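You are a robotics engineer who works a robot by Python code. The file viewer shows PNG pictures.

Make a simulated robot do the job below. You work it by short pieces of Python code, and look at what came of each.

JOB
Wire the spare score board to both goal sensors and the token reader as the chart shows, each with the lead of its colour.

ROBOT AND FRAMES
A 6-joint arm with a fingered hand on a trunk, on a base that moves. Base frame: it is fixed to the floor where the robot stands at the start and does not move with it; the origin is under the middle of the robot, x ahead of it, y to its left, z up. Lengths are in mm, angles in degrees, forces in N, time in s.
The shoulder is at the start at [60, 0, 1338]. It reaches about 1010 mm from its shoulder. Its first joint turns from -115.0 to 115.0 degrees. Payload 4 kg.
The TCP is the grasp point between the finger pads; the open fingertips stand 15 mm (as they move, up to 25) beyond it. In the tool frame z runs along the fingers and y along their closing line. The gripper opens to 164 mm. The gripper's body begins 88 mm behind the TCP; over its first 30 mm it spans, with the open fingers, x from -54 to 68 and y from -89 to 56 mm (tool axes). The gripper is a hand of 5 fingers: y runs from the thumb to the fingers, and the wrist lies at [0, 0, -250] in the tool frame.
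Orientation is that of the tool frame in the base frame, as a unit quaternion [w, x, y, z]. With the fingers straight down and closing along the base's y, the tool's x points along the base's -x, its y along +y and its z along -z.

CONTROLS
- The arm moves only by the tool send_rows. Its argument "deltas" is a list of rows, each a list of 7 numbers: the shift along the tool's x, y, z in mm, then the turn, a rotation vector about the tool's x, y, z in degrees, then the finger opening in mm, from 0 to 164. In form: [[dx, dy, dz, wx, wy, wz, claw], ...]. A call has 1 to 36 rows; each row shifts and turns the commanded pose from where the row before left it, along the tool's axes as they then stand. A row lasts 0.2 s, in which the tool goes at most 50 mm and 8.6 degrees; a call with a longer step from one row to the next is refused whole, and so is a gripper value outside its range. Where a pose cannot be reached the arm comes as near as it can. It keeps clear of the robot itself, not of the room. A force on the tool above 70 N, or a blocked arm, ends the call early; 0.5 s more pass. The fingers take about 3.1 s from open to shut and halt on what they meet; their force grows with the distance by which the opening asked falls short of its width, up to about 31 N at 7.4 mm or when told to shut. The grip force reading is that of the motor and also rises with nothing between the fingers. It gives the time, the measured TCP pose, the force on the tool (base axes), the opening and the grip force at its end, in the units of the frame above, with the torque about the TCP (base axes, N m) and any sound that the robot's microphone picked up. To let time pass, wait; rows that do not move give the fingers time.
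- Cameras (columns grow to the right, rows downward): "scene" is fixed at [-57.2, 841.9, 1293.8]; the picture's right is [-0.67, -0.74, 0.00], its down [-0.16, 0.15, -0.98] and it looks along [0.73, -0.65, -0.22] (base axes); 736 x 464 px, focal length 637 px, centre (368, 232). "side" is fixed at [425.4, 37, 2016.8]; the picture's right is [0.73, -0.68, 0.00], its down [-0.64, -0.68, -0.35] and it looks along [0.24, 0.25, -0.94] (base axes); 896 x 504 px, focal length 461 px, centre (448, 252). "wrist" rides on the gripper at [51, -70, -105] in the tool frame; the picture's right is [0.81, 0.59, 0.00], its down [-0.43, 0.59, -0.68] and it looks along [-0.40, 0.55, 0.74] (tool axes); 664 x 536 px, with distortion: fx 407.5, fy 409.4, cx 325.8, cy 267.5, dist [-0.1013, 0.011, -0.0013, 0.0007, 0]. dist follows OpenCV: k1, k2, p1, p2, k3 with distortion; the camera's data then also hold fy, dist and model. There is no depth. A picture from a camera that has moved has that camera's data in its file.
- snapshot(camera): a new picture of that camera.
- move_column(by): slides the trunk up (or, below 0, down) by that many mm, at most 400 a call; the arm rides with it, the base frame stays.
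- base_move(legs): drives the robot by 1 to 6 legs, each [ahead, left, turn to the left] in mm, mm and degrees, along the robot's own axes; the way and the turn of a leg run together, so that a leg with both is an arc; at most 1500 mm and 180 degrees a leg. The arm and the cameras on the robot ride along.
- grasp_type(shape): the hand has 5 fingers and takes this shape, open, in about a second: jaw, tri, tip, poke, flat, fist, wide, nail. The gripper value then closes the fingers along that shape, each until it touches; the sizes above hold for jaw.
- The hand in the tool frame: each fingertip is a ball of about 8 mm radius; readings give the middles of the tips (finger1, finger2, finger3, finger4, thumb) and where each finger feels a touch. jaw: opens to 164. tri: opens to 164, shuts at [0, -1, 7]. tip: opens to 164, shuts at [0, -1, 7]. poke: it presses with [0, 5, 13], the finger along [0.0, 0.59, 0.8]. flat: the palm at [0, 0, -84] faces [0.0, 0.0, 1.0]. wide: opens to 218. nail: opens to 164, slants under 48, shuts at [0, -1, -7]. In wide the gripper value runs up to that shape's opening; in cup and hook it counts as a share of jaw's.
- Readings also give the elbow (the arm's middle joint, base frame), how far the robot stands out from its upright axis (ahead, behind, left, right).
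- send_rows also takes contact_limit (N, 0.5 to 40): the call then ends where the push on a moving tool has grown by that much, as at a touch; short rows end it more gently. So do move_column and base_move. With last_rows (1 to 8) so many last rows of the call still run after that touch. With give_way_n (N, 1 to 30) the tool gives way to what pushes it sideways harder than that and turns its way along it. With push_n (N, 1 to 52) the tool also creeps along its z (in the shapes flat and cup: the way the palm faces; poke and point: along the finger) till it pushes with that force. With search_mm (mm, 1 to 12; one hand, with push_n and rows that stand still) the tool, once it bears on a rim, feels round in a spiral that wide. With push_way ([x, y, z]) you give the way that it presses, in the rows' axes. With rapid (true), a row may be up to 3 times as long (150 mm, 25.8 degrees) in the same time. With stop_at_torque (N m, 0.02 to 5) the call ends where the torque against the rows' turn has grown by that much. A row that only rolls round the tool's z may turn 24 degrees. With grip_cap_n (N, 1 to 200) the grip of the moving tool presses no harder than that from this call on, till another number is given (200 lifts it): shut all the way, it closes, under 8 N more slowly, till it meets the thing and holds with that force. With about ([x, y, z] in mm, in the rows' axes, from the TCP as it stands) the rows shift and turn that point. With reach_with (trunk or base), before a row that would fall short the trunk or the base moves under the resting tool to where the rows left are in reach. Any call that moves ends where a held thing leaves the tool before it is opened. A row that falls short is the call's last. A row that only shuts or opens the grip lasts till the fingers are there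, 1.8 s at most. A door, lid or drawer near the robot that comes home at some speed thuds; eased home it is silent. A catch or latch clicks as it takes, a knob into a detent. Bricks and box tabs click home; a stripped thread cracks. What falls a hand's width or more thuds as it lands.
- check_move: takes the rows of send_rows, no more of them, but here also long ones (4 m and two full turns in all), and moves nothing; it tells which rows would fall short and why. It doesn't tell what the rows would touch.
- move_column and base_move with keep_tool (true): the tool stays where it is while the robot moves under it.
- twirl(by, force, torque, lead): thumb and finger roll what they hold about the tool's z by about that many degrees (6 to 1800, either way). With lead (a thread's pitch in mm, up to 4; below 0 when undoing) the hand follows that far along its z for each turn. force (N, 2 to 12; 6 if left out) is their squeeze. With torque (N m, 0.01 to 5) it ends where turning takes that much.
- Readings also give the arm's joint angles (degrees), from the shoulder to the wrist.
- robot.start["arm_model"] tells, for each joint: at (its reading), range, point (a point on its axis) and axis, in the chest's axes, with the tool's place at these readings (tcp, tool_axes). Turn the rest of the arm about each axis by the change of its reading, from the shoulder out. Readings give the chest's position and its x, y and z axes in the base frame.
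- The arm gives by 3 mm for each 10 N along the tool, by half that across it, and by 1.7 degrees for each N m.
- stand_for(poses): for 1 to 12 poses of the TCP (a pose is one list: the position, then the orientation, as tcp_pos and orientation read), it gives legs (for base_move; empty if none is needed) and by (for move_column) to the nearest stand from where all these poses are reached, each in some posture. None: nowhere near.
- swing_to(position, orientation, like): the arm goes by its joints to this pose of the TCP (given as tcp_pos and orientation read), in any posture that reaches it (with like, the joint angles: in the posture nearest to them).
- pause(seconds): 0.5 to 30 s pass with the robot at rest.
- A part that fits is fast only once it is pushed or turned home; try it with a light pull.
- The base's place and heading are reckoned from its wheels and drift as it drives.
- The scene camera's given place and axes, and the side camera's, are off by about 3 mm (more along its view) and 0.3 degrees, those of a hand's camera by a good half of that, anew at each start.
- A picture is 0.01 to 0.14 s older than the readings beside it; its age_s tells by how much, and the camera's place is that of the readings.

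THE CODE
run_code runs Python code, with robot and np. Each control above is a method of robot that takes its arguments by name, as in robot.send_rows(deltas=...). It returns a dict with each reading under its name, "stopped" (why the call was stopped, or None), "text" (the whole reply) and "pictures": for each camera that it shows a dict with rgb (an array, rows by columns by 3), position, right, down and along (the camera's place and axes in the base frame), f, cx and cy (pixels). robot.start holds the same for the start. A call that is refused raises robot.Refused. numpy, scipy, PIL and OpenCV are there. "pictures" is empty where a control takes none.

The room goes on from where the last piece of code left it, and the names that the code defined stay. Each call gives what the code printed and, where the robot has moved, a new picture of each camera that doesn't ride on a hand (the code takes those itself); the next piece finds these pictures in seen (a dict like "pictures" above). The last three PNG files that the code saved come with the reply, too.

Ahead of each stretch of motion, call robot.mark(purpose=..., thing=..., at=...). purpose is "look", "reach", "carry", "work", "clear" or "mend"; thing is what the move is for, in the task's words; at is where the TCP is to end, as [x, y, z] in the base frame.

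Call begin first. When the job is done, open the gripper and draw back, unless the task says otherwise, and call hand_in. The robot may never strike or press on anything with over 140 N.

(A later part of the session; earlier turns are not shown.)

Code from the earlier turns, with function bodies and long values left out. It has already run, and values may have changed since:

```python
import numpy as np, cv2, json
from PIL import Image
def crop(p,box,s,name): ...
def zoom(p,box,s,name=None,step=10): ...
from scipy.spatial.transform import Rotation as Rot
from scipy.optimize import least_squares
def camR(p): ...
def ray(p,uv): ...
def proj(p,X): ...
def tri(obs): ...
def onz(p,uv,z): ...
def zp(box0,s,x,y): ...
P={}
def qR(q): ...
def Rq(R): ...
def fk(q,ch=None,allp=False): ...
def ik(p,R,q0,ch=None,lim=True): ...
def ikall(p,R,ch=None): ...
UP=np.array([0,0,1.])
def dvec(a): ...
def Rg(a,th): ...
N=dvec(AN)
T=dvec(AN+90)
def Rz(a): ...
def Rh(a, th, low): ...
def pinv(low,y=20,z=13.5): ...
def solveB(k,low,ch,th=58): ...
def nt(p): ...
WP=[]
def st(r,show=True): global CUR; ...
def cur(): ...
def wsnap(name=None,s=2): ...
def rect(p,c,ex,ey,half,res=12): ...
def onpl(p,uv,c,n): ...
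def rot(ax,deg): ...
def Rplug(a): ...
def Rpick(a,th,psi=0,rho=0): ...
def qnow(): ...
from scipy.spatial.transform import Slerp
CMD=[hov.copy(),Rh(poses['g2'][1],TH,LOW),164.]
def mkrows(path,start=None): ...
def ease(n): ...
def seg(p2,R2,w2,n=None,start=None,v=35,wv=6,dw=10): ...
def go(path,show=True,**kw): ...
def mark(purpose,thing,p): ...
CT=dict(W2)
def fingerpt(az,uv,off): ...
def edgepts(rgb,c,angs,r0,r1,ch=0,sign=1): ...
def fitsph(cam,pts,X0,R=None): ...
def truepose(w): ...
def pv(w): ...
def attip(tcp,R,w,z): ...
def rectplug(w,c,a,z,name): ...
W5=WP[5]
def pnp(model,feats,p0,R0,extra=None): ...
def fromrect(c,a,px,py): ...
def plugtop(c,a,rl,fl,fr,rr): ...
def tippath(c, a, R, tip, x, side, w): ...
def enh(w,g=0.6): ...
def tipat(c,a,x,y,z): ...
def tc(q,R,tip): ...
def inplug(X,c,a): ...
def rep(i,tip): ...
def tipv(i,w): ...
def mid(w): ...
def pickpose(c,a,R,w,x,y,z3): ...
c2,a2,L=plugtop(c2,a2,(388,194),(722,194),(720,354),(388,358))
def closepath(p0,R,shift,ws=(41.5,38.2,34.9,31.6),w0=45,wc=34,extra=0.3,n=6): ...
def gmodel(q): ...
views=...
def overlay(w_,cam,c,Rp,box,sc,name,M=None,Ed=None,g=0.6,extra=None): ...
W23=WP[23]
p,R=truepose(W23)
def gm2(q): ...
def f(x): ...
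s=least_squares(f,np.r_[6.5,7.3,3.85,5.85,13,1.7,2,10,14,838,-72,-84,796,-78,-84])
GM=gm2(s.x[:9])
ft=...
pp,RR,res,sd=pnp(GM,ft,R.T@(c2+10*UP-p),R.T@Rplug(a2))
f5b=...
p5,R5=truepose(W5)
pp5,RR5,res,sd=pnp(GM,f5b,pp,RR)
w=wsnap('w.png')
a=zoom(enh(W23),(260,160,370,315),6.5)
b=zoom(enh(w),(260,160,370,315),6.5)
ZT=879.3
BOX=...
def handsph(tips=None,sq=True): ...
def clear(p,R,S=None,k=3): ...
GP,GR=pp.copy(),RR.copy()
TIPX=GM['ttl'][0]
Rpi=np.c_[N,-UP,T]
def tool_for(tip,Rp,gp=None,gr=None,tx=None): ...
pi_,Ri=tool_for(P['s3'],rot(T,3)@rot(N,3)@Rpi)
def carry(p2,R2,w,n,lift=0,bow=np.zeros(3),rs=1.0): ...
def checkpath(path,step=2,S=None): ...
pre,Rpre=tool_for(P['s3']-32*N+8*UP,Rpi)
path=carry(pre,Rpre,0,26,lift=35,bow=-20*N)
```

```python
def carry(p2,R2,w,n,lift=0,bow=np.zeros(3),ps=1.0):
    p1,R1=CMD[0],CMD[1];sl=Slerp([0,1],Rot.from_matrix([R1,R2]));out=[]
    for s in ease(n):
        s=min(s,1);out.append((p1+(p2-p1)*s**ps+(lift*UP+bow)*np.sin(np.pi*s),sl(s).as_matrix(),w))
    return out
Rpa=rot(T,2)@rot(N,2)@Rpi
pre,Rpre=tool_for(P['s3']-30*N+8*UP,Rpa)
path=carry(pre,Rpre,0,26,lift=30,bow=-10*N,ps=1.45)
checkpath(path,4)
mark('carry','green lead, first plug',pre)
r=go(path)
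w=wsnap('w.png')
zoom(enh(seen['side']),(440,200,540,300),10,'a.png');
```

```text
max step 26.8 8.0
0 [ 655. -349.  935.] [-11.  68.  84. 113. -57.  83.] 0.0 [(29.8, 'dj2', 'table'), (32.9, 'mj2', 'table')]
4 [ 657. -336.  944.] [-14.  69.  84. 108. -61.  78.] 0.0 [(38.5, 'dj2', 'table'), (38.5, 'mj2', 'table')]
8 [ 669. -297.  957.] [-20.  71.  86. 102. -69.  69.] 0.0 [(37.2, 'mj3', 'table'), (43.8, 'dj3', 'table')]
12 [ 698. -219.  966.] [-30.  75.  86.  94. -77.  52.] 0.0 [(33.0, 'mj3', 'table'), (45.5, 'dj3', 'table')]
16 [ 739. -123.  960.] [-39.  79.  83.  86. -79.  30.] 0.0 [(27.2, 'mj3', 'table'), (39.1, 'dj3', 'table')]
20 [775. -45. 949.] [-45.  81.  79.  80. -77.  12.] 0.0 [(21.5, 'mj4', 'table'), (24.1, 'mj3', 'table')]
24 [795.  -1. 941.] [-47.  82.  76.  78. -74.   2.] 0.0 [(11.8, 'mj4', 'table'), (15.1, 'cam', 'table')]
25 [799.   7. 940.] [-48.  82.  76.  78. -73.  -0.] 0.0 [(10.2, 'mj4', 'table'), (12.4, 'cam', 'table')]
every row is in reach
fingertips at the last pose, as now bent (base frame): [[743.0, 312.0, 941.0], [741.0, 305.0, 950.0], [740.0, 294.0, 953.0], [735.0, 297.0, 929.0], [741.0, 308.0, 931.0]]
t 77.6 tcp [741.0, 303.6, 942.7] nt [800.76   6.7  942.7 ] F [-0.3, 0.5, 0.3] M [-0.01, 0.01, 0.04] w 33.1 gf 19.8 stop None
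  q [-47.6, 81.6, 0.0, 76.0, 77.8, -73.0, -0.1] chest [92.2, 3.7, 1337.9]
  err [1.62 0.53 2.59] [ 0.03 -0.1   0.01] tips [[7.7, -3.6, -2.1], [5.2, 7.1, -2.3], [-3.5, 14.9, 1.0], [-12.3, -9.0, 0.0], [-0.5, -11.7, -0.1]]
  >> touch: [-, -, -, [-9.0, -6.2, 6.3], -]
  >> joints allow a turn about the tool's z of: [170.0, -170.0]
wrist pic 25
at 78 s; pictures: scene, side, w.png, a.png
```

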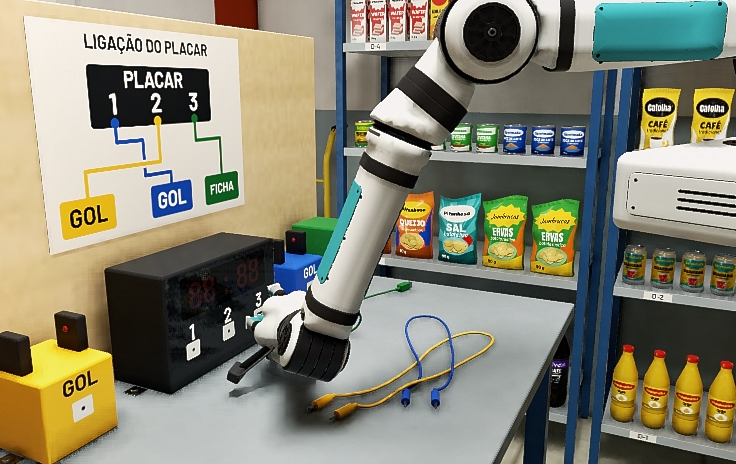

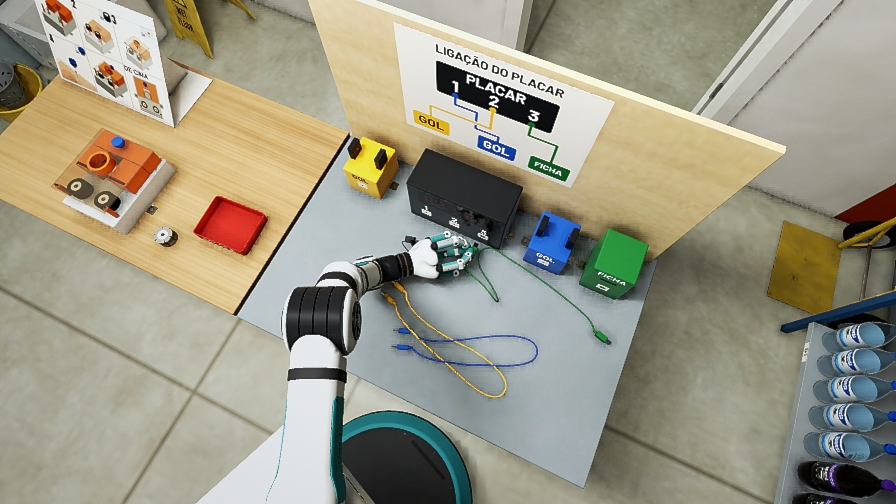

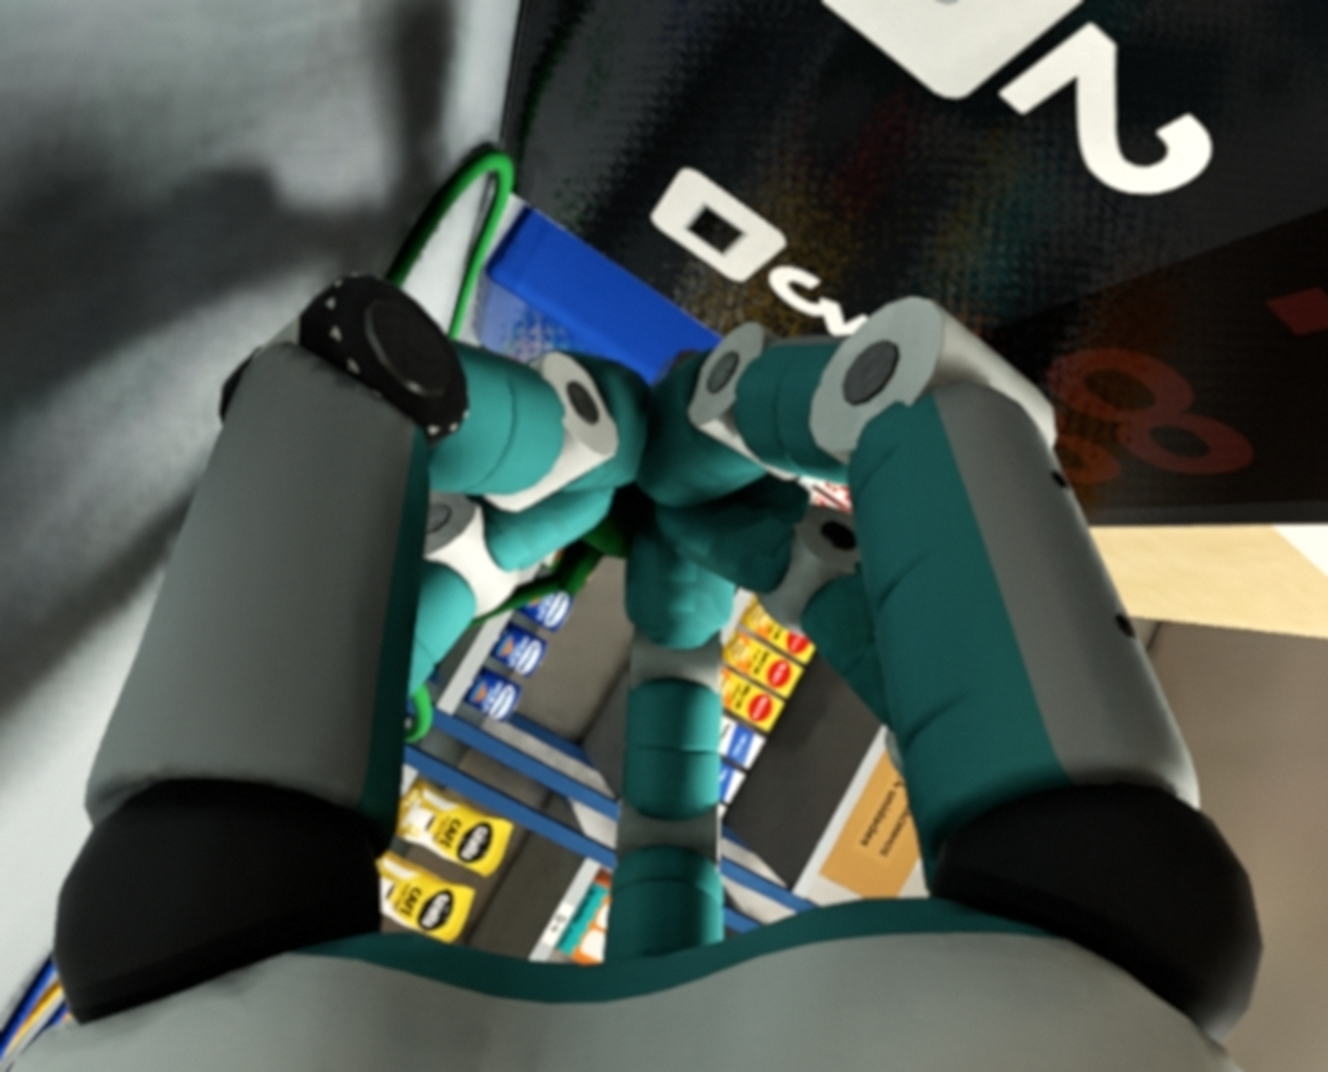

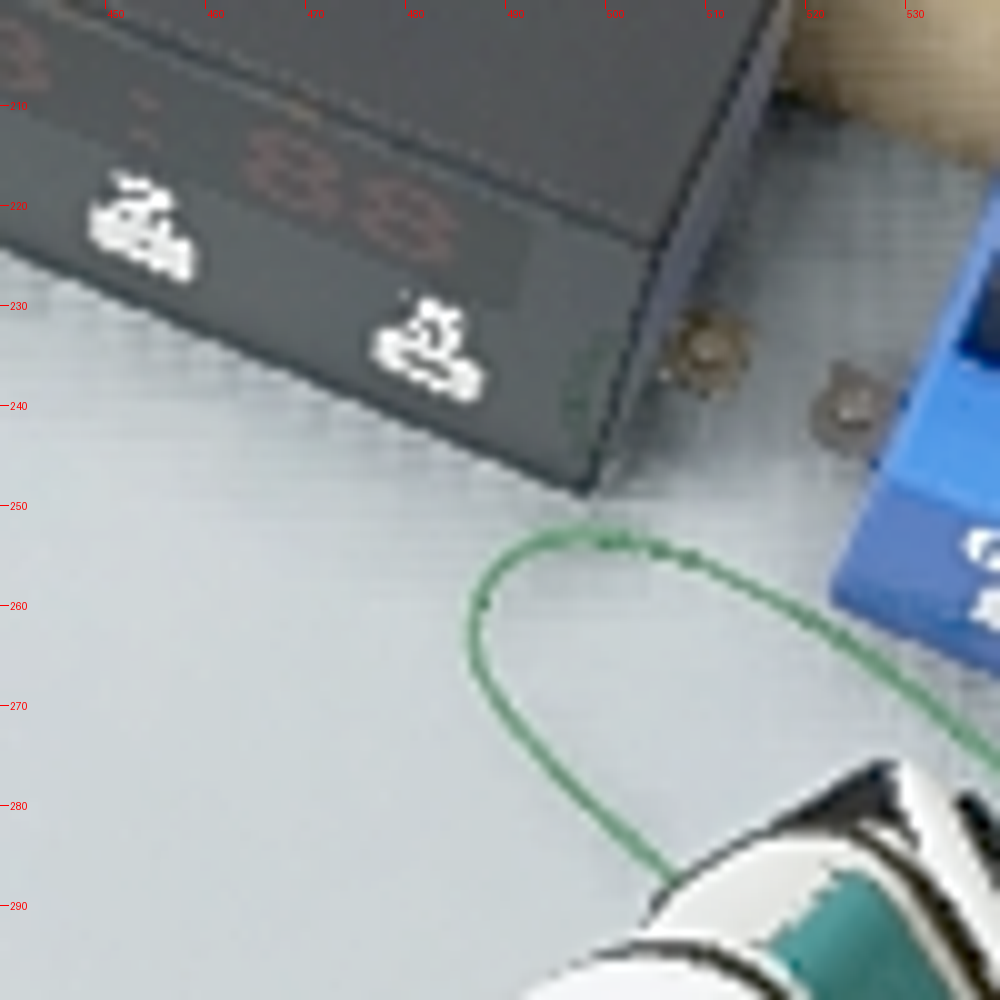

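```python
W25=WP[25]
def fsnap(c): return robot.snapshot(camera=c)['pictures'][c]
zoom(enh(W25,0.7),(310,70,410,200),9,'a.png')
zoom(enh(seen['side']),(440,215,520,310),11,'b.png')
zoom(enh(W25,0.5),(260,160,370,315),7,'c.png')
print(nt(P['s1']),nt(P['s2']),nt(P['s3']),nt(P['sb']),nt(P['sg']),nt(P['sy']))
```

```text
[857.73 148.04 928.04] [857.64  67.89 927.52] [857.85 -10.98 929.14] [ 857.57 -177.83  927.1 ] [ 857.88 -333.23  926.27] [858.13 338.65 928.41]
at 78 s; pictures: a.png, b.png, c.png
```

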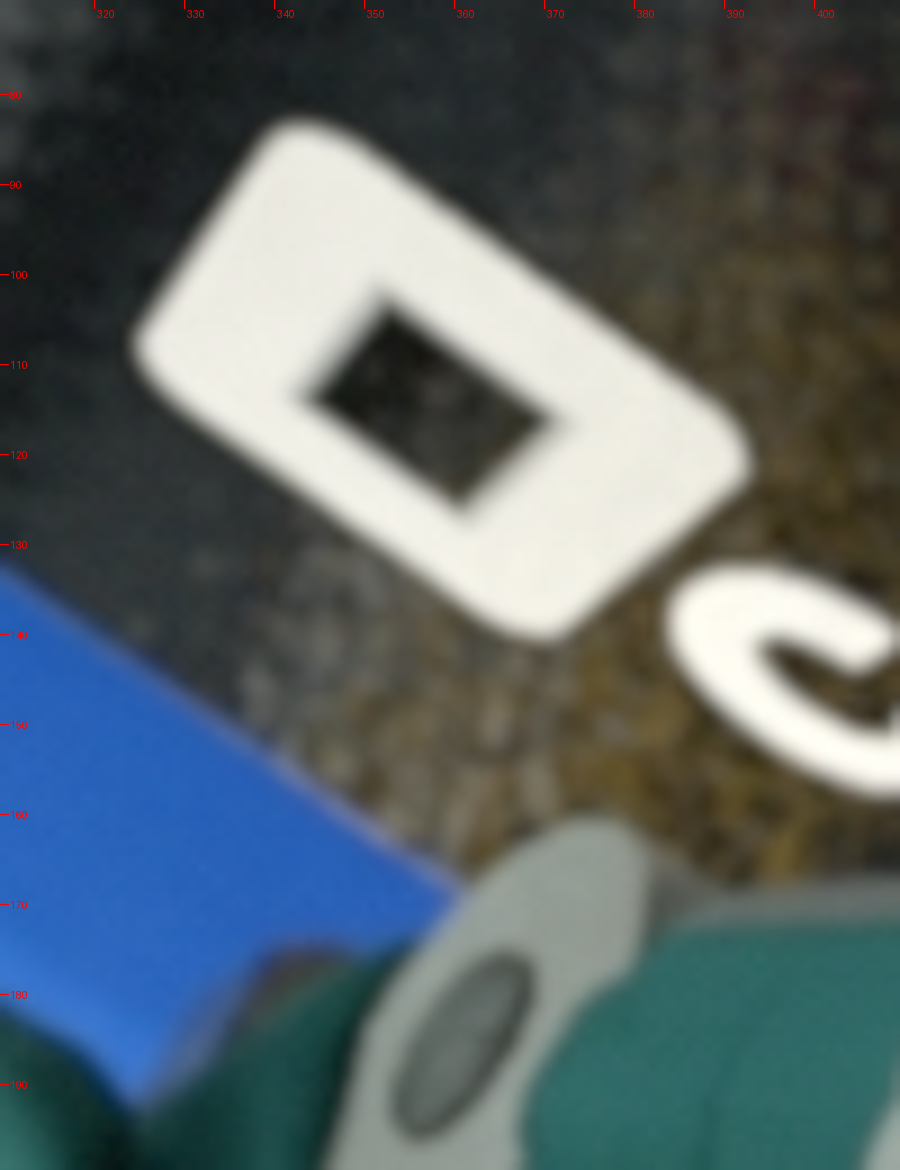

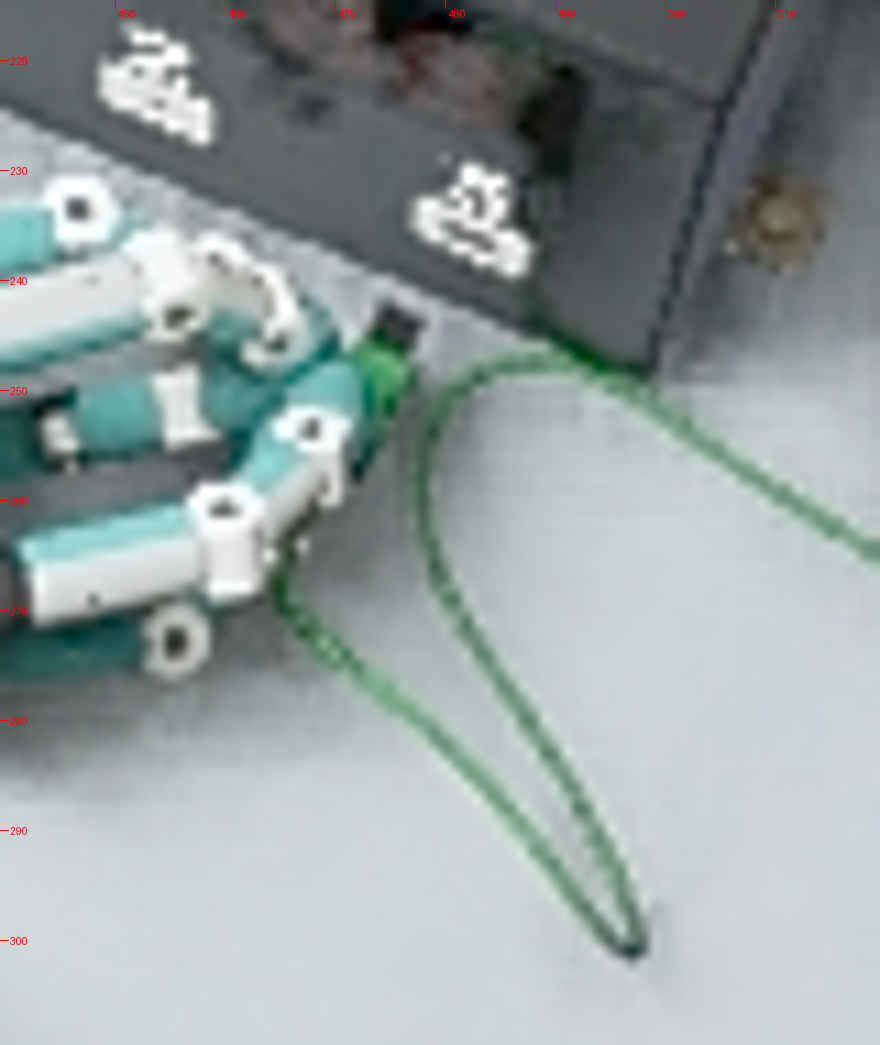

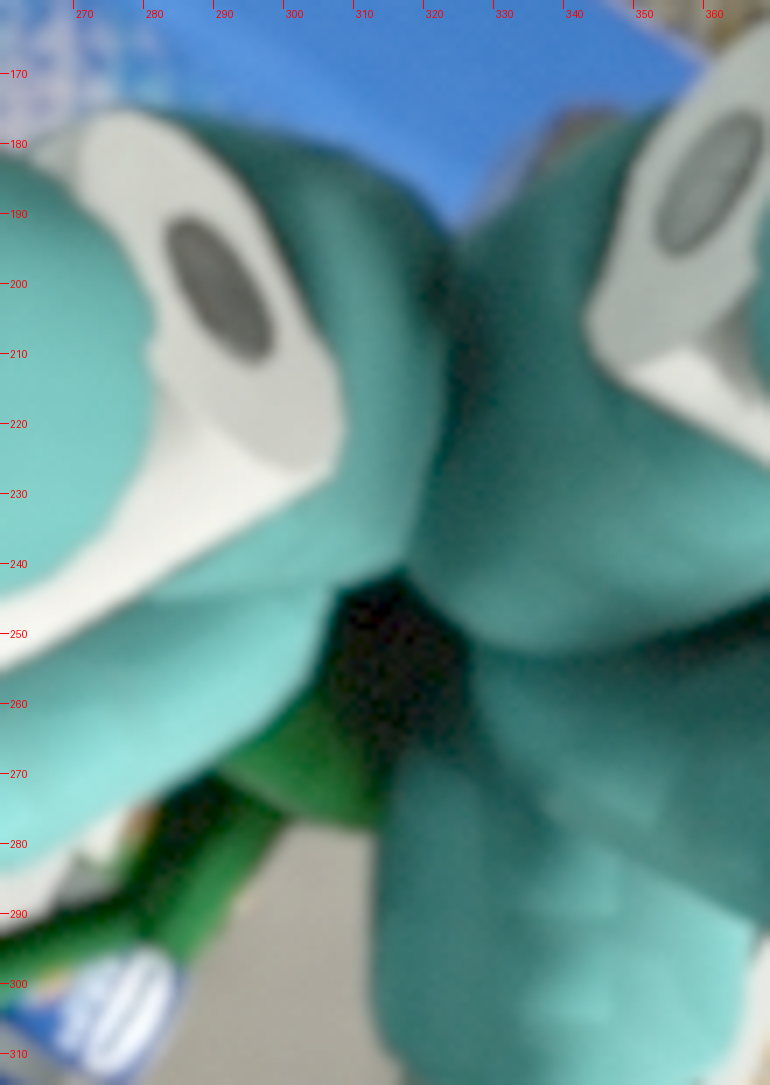

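```python
def fromnt(n,t,z): return n*N+t*T+z*UP
def facepts(w_,uvs,n=857.8): return np.array([nt(onpl(w_,uv,n*N,N)) for uv in uvs])
im=rect(W25,fromnt(857.8,25,925),-T,UP,(70,55),10);Image.fromarray(im).save('a.png')
blk=[zp((310,70),9,*u) for u in[(385,297),(560,421),(462,515),(303,398)]]
print(facepts(W25,blk),facepts(W25,blk).mean(0))
p,R=truepose(W25)
tipw=p+R@(GP+GR@[TIPX,0,0]);print('tip',nt(tipw),'cam',nt(W25['position']))
side=seen['side'];print(proj(side,tipw),proj(side,P['s3']),proj(side,p+R@(GP+GR@[13.6,0,0])))
```

```text
[[857.8  -12.78 925.69]
 [857.8  -12.66 935.14]
 [857.8  -25.61 934.97]
 [857.8  -25.24 925.61]] [857.8  -19.07 930.35]
tip [828.77 -10.81 938.87] cam [776.41 138.9  917.2 ]
[477.63 240.85] [482.05 232.69] [475.54 245.15]
at 78 s; pictures: a.png
```

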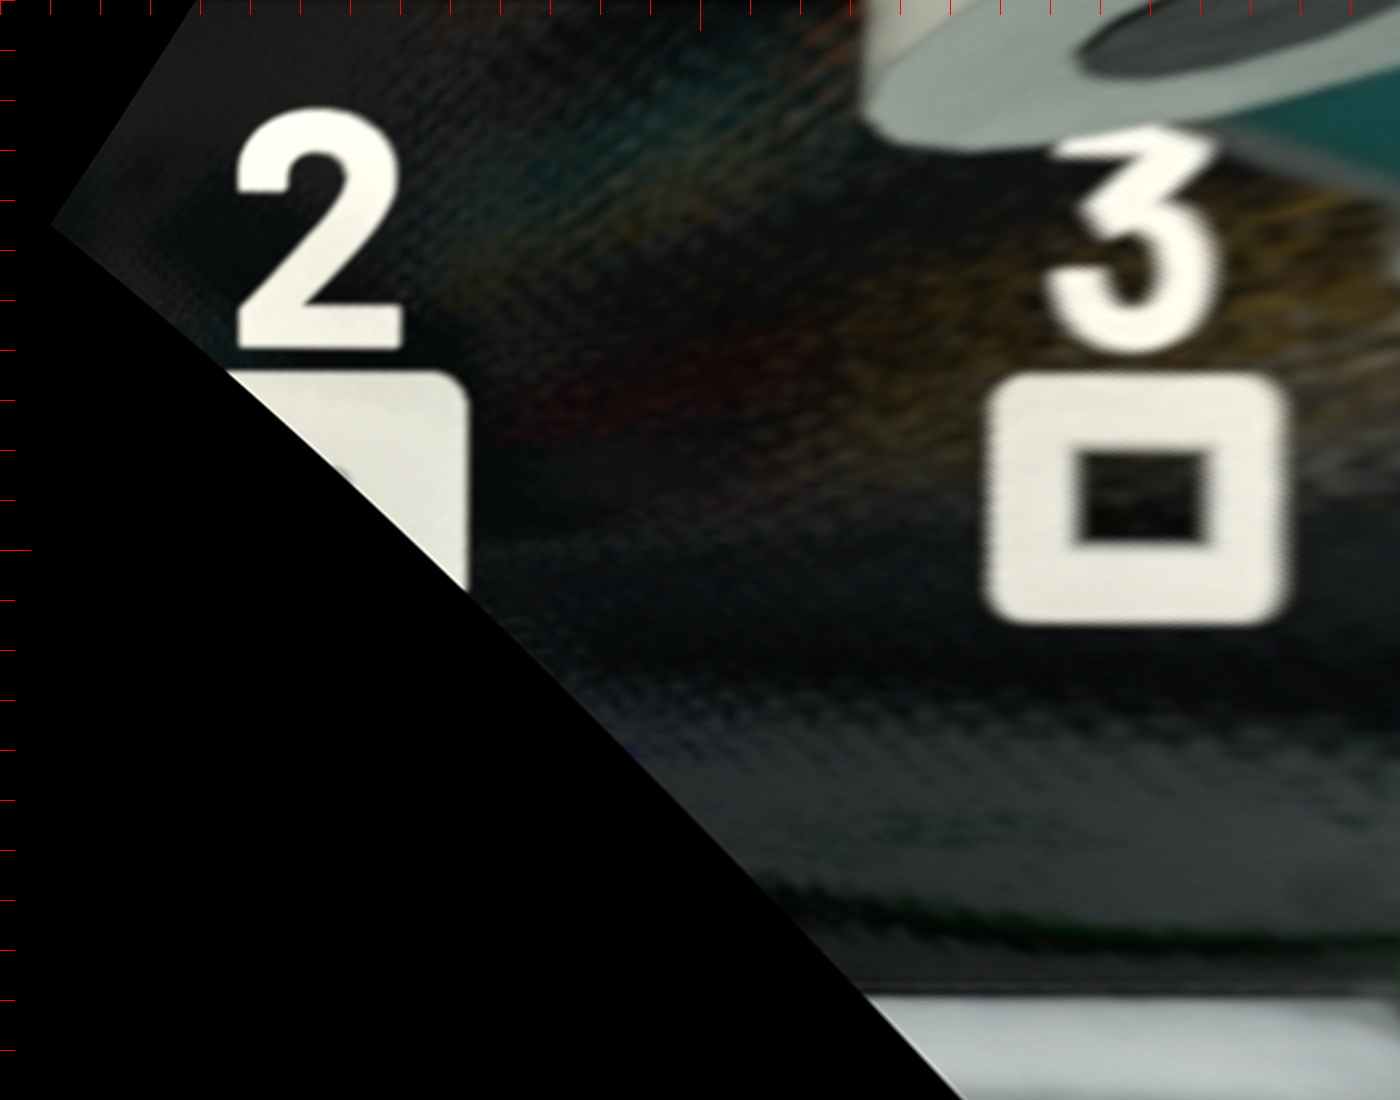

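```python
mark('carry','green lead, first plug',CMD[0]+21.5*N-5.9*T-8.4*UP)
r=go(seg(CMD[0]+21.5*N-5.9*T-8.4*UP,CMD[1],0,n=6),contact_limit=4)
w=wsnap('w.png');p,R=truepose(w)
zoom(enh(w,0.7),(300,120,400,215),12,'a.png')
side=fsnap('side');zoom(enh(side),(455,220,505,265),20,'b.png')
print('tip',nt(p+R@(GP+GR@[TIPX,0,0])),'cam',nt(w['position']),clear(p,R))
```

```text
t 79.6 tcp [763.2, 305.5, 933.1] nt [822.07   0.22 933.1 ] F [-0.1, -0.5, -1.3] M [-0.03, -0.01, 0.0] w 33.1 gf 19.5 stop None
  q [-46.1, 84.6, 0.0, 70.3, 77.3, -71.9, -2.7] chest [92.4, 3.7, 1337.9]
  err [ 1.67 -0.07  1.39] [ 0.11 -0.23 -0.02] tips [[7.7, -3.6, -2.1], [5.2, 7.1, -2.3], [-3.5, 14.9, 1.0], [-12.3, -9.0, 0.0], [-0.5, -11.7, -0.1]]
  >> touch: [-, -, -, [-8.9, -4.9, 5.8], -]
  >> joints allow a turn about the tool's z of: [170.0, -170.0]
wrist pic 26
tip [849.82 -17.56 929.15] cam [797.39 132.12 907.5 ] [(2.2, 'mj4', 'table'), (4.4, 'cam', 'table'), (13.7, 'dj0', 'score')]
at 81 s; pictures: scene, side, w.png, a.png, b.png
```

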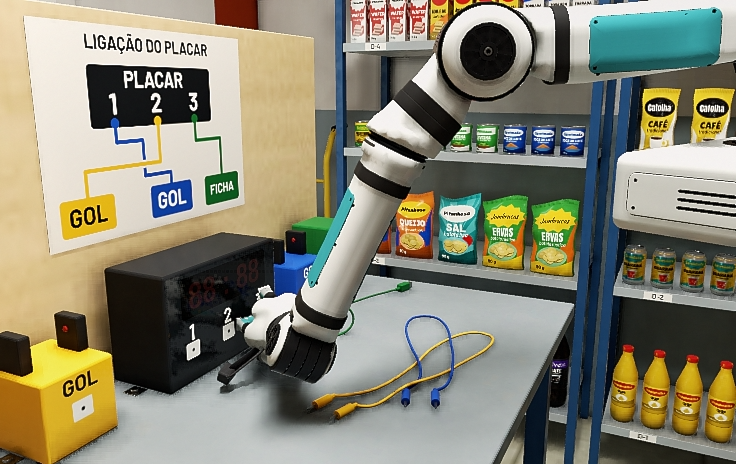

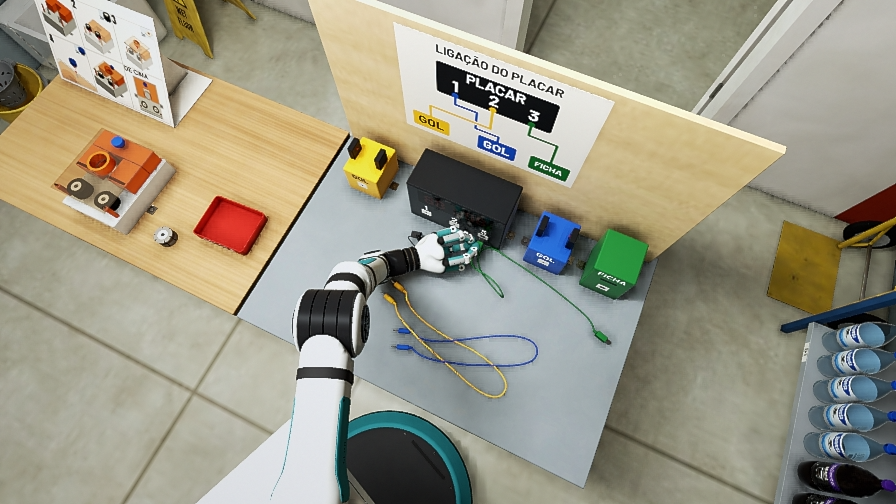

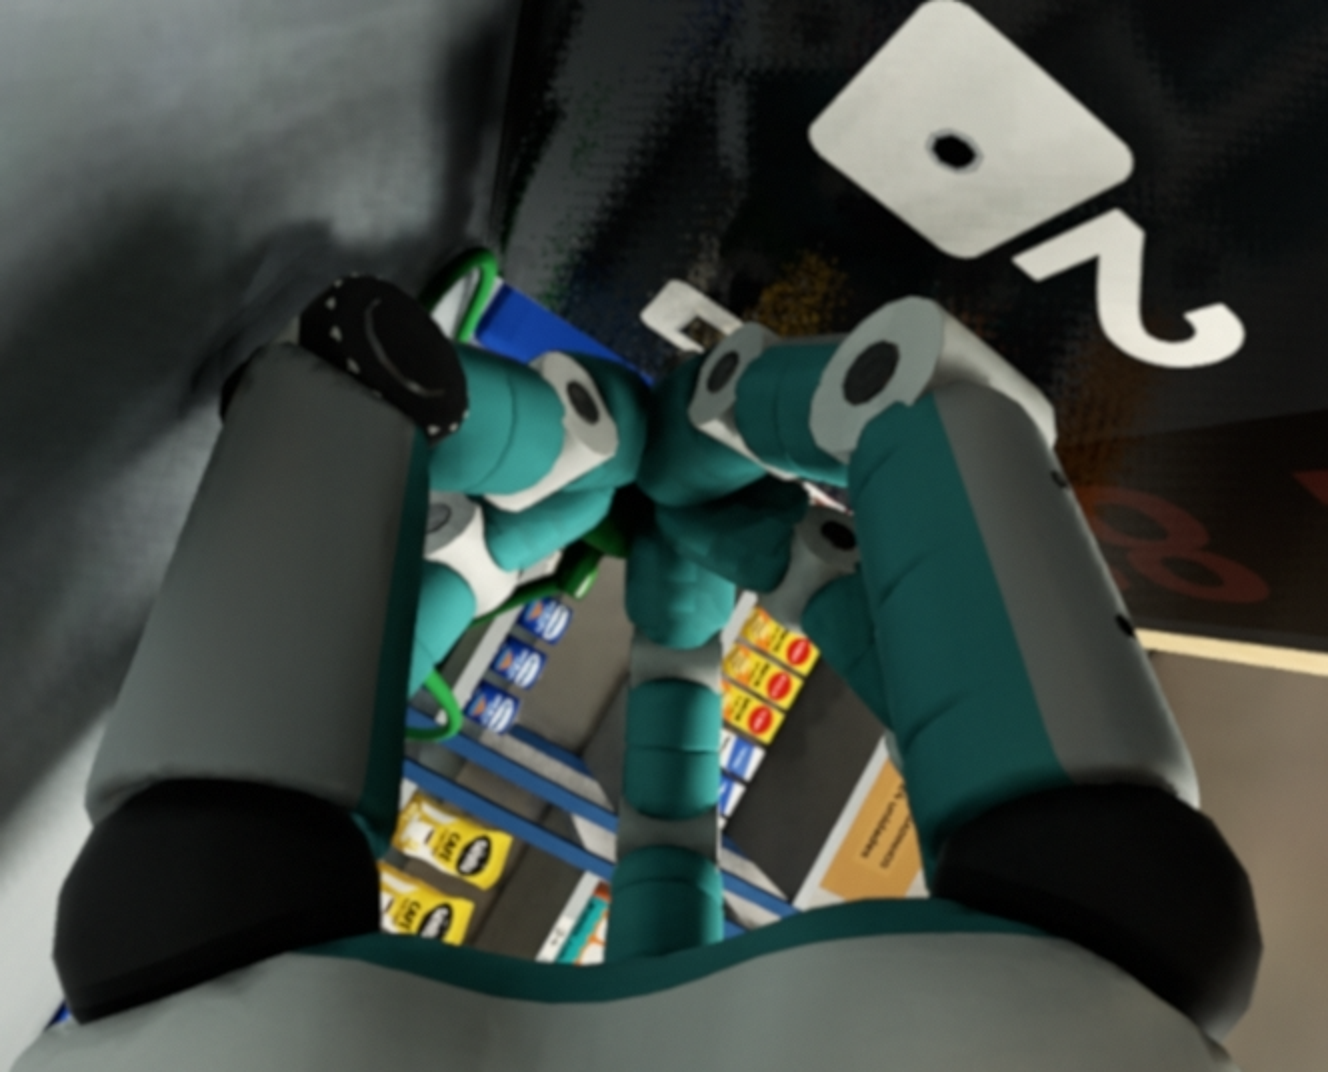

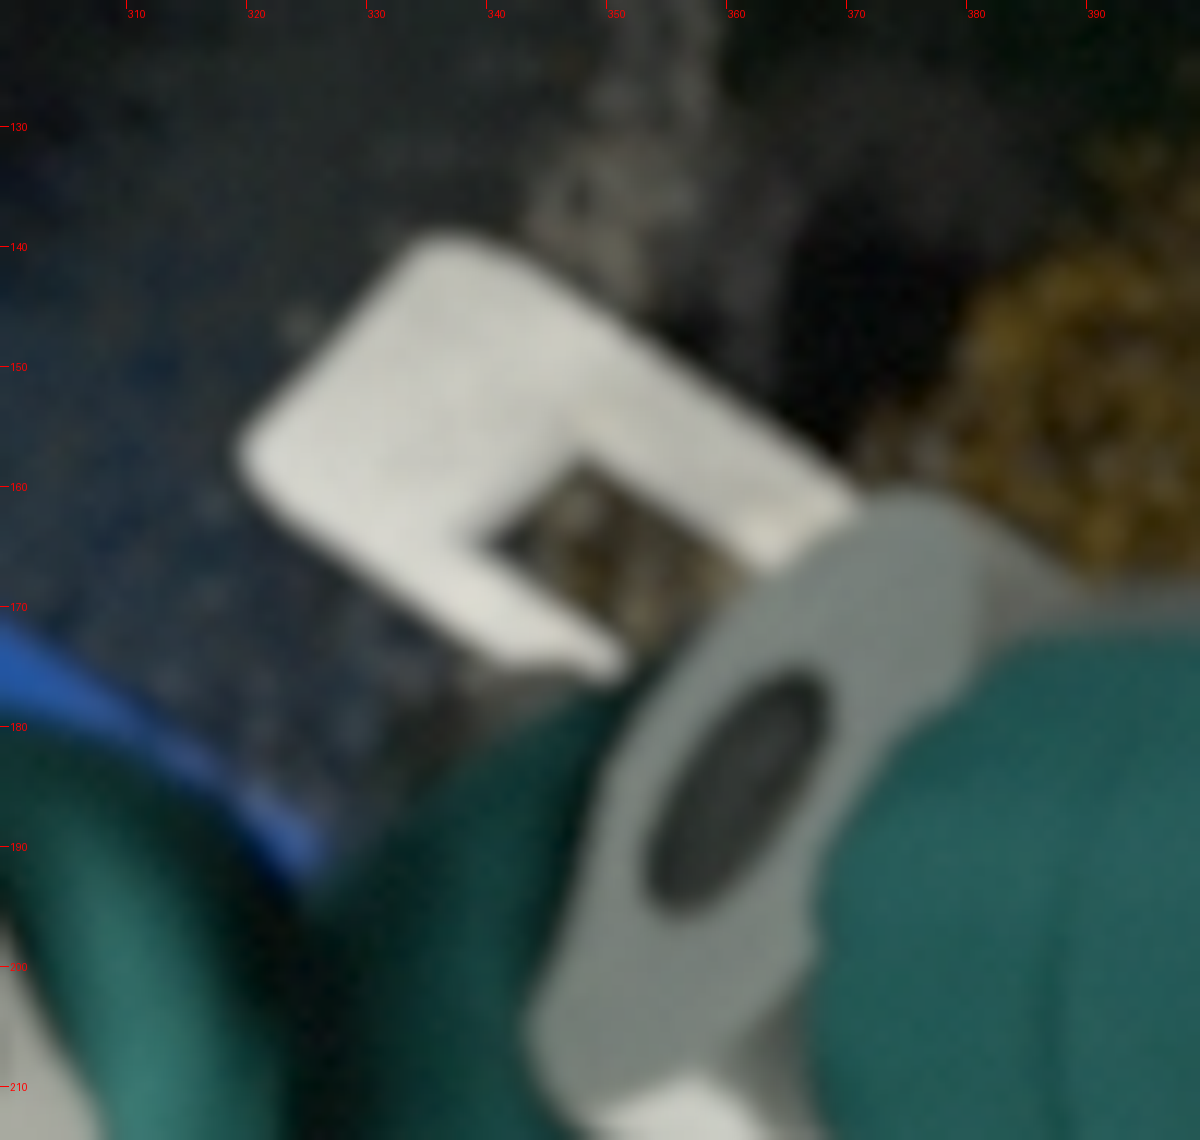

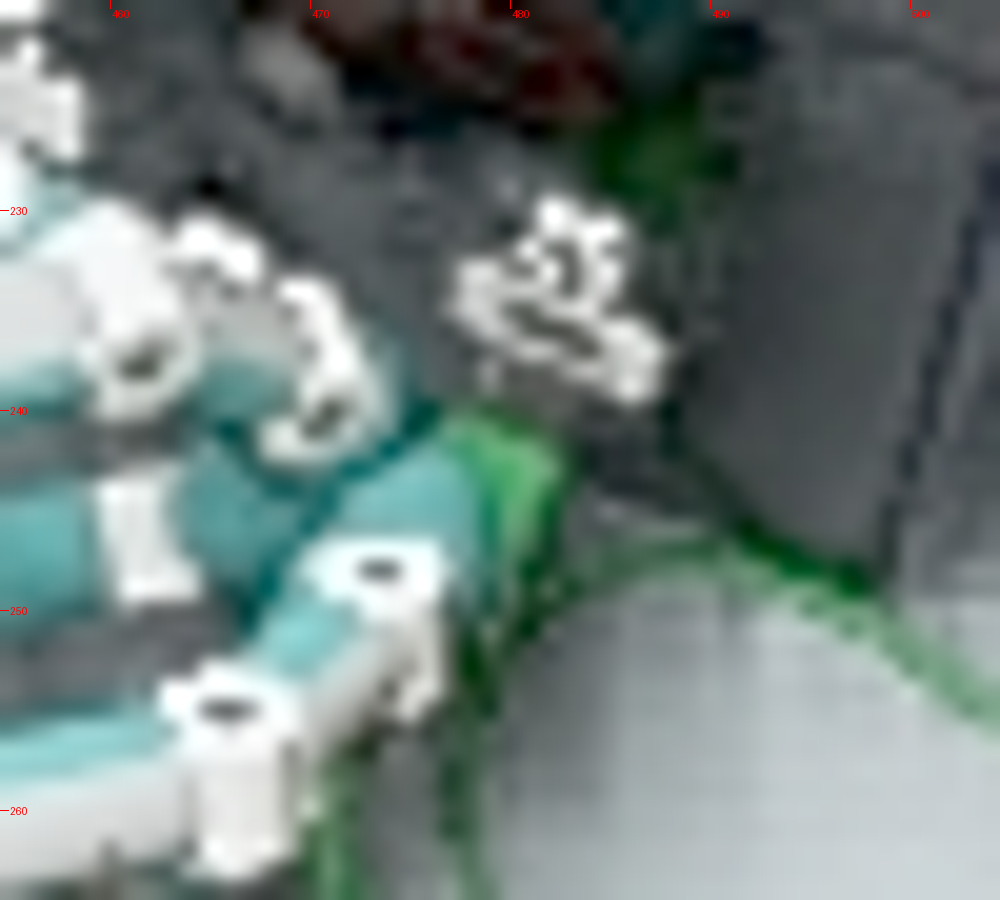

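```python
W26=WP[26]
def blobc(w_,uv,rad=14,thr=None):
    g=w_['rgb'].astype(float).mean(2);x0,y0=int(round(uv[0])),int(round(uv[1]))
    yy,xx=np.mgrid[y0-rad:y0+rad+1,x0-rad:x0+rad+1];sub=g[y0-rad:y0+rad+1,x0-rad:x0+rad+1]
    hi=np.percentile(sub,80);lo=sub.min();wt=np.clip((0.5*(hi+lo)-sub),0,None)*((xx-uv[0])**2+(yy-uv[1])**2<=rad**2)
    return np.array([(xx*wt).sum(),(yy*wt).sum()])/wt.sum()
h2=blobc(W26,(477,75),18);print(h2)
cn=[zp((300,120),12,582,452),zp((300,120),12,472,545)]
for n_ in(855,856,857,858):
    a=facepts(W26,[h2],n_)[0];b=facepts(W26,cn,n_);print(n_,a,b.round(1).tolist(),a[1]-b[:,1].mean())
Image.fromarray(rect(W26,fromnt(856,25,925),-T,UP,(70,55),10)).save('a.png')
for k,uv in{'ttl':zp((300,120),12,562,668),'ntl':zp((300,120),12,470,665)}.items():
    print(k,'model',nt(p+R@(GP+GR@GM[k])),proj(CT,GP+GR@GM[k]),'seen',uv,[facepts(W26,[uv],n_)[0].round(1).tolist() for n_ in(848,850,852)])
```

```text
[476.39  75.42]
855 [855.    63.55 929.29] [[855.0, -9.8, 924.6], [855.0, -21.7, 924.5]] 79.33314707501349
856 [856.    62.36 929.67] [[856.0, -12.3, 924.9], [856.0, -24.4, 924.8]] 80.71024591475707
857 [857.    61.17 930.05] [[857.0, -14.8, 925.2], [857.0, -27.1, 925.0]] 82.08734475450049
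858 [858.    59.98 930.43] [[858.0, -17.2, 925.5], [858.0, -29.7, 925.3]] 83.46444359424385
ttl model [849.78 -11.84 927.83] [346.77 175.01] seen (346.3333333333333, 175.16666666666666) [[848.0, -7.3, 927.1], [850.0, -12.8, 927.9], [852.0, -18.3, 928.6]]
ntl model [848.02 -11.75 925.54] [339.4  175.42] seen (338.6666666666667, 174.91666666666666) [[848.0, -11.7, 925.2], [850.0, -17.3, 925.9], [852.0, -23.0, 926.6]]
at 81 s; pictures: a.png
```

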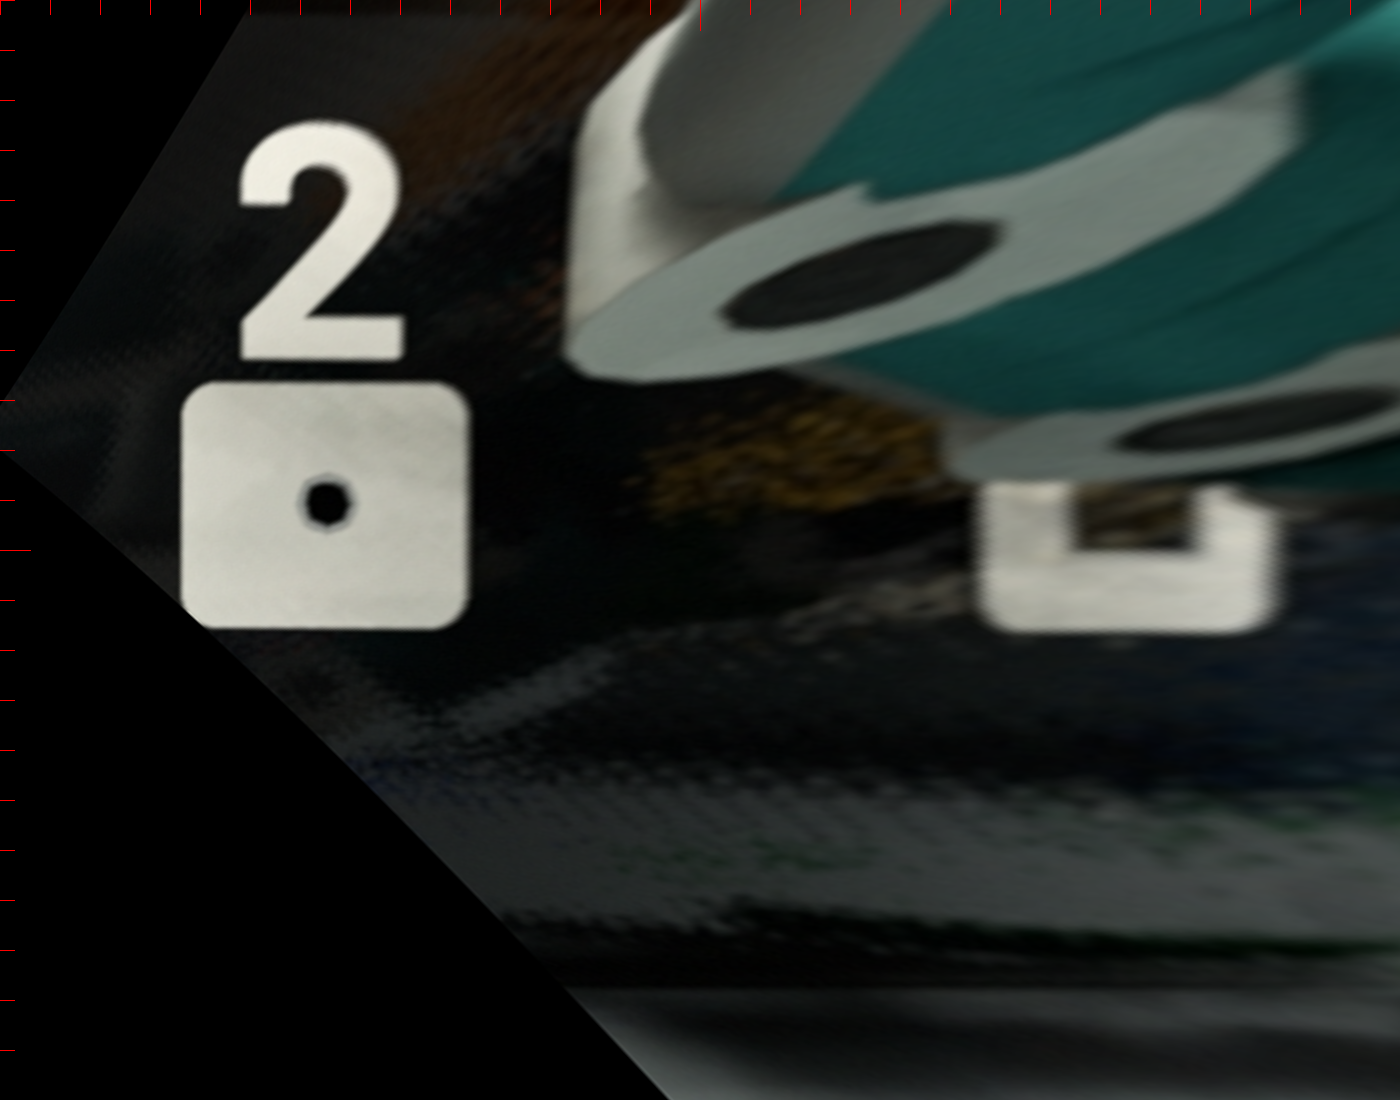

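```python
p0=CMD[0]-0.4*T+0.4*UP;R0=CMD[1].copy()
mark('work','green lead, plug into score board socket 3',p0+12*N)
r=go([(p0+N*x,R0,0) for x in[1.5,3,4,5,6,7,8,9,10,11,12]],contact_limit=4)
def Fnt(r): 
    F=np.array(r.get('mean force') or r['ft_force']);M=np.array(r['torque']);print('F nt',nt(F),'M nt',nt(M))
Fnt(r)
w=wsnap('w.png');p,R=truepose(w)
zoom(enh(w,0.7),(300,120,400,215),12,'a.png')
side=fsnap('side');zoom(enh(side),(455,220,505,265),20,'b.png')
print('tip',nt(p+R@(GP+GR@[TIPX,0,0])),'cam',nt(w['position']),clear(p,R))
```

```text
t 84.2 tcp [773.0, 309.3, 933.8] nt [832.58   0.11 933.8 ] F [0.3, 0.5, 0.2] M [-0.02, 0.03, 0.02] w 33.2 gf 20.0 stop stopped in row 11: the force on the tool changed by as much as was asked; the commanded pose now lies on the row's line, as far along as the tool got
  q [-45.6, 85.2, 0.0, 68.3, 77.3, -71.3, -4.1] chest [92.4, 3.7, 1337.9]
  err [ 0.18 -0.36  1.69] [ 0.11 -0.23 -0.02] tips [[7.7, -3.6, -2.1], [5.2, 7.1, -2.3], [-3.5, 14.9, 1.0], [-12.3, -9.0, 0.0], [-0.5, -11.7, -0.1]]
  >> touch: [-, -, -, [-9.4, -6.1, 5.7], -]
  >> joints allow a turn about the tool's z of: [170.0, -160.0]
  >> stopped in row 11: the force on the tool changed by as much as was asked; the commanded pose now lies on the row's line, as far along as the tool got
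F nt [0.46 0.35 0.2 ] M nt [-0.01  0.04  0.02]
wrist pic 27
tip [857.96 -18.75 930.74] cam [805.52 130.92 909.  ] [(3.8, 'mj4', 'table'), (5.6, 'dj0', 'score'), (5.9, 'cam', 'table')]
at 86 s; pictures: scene, side, w.png, a.png, b.png
```

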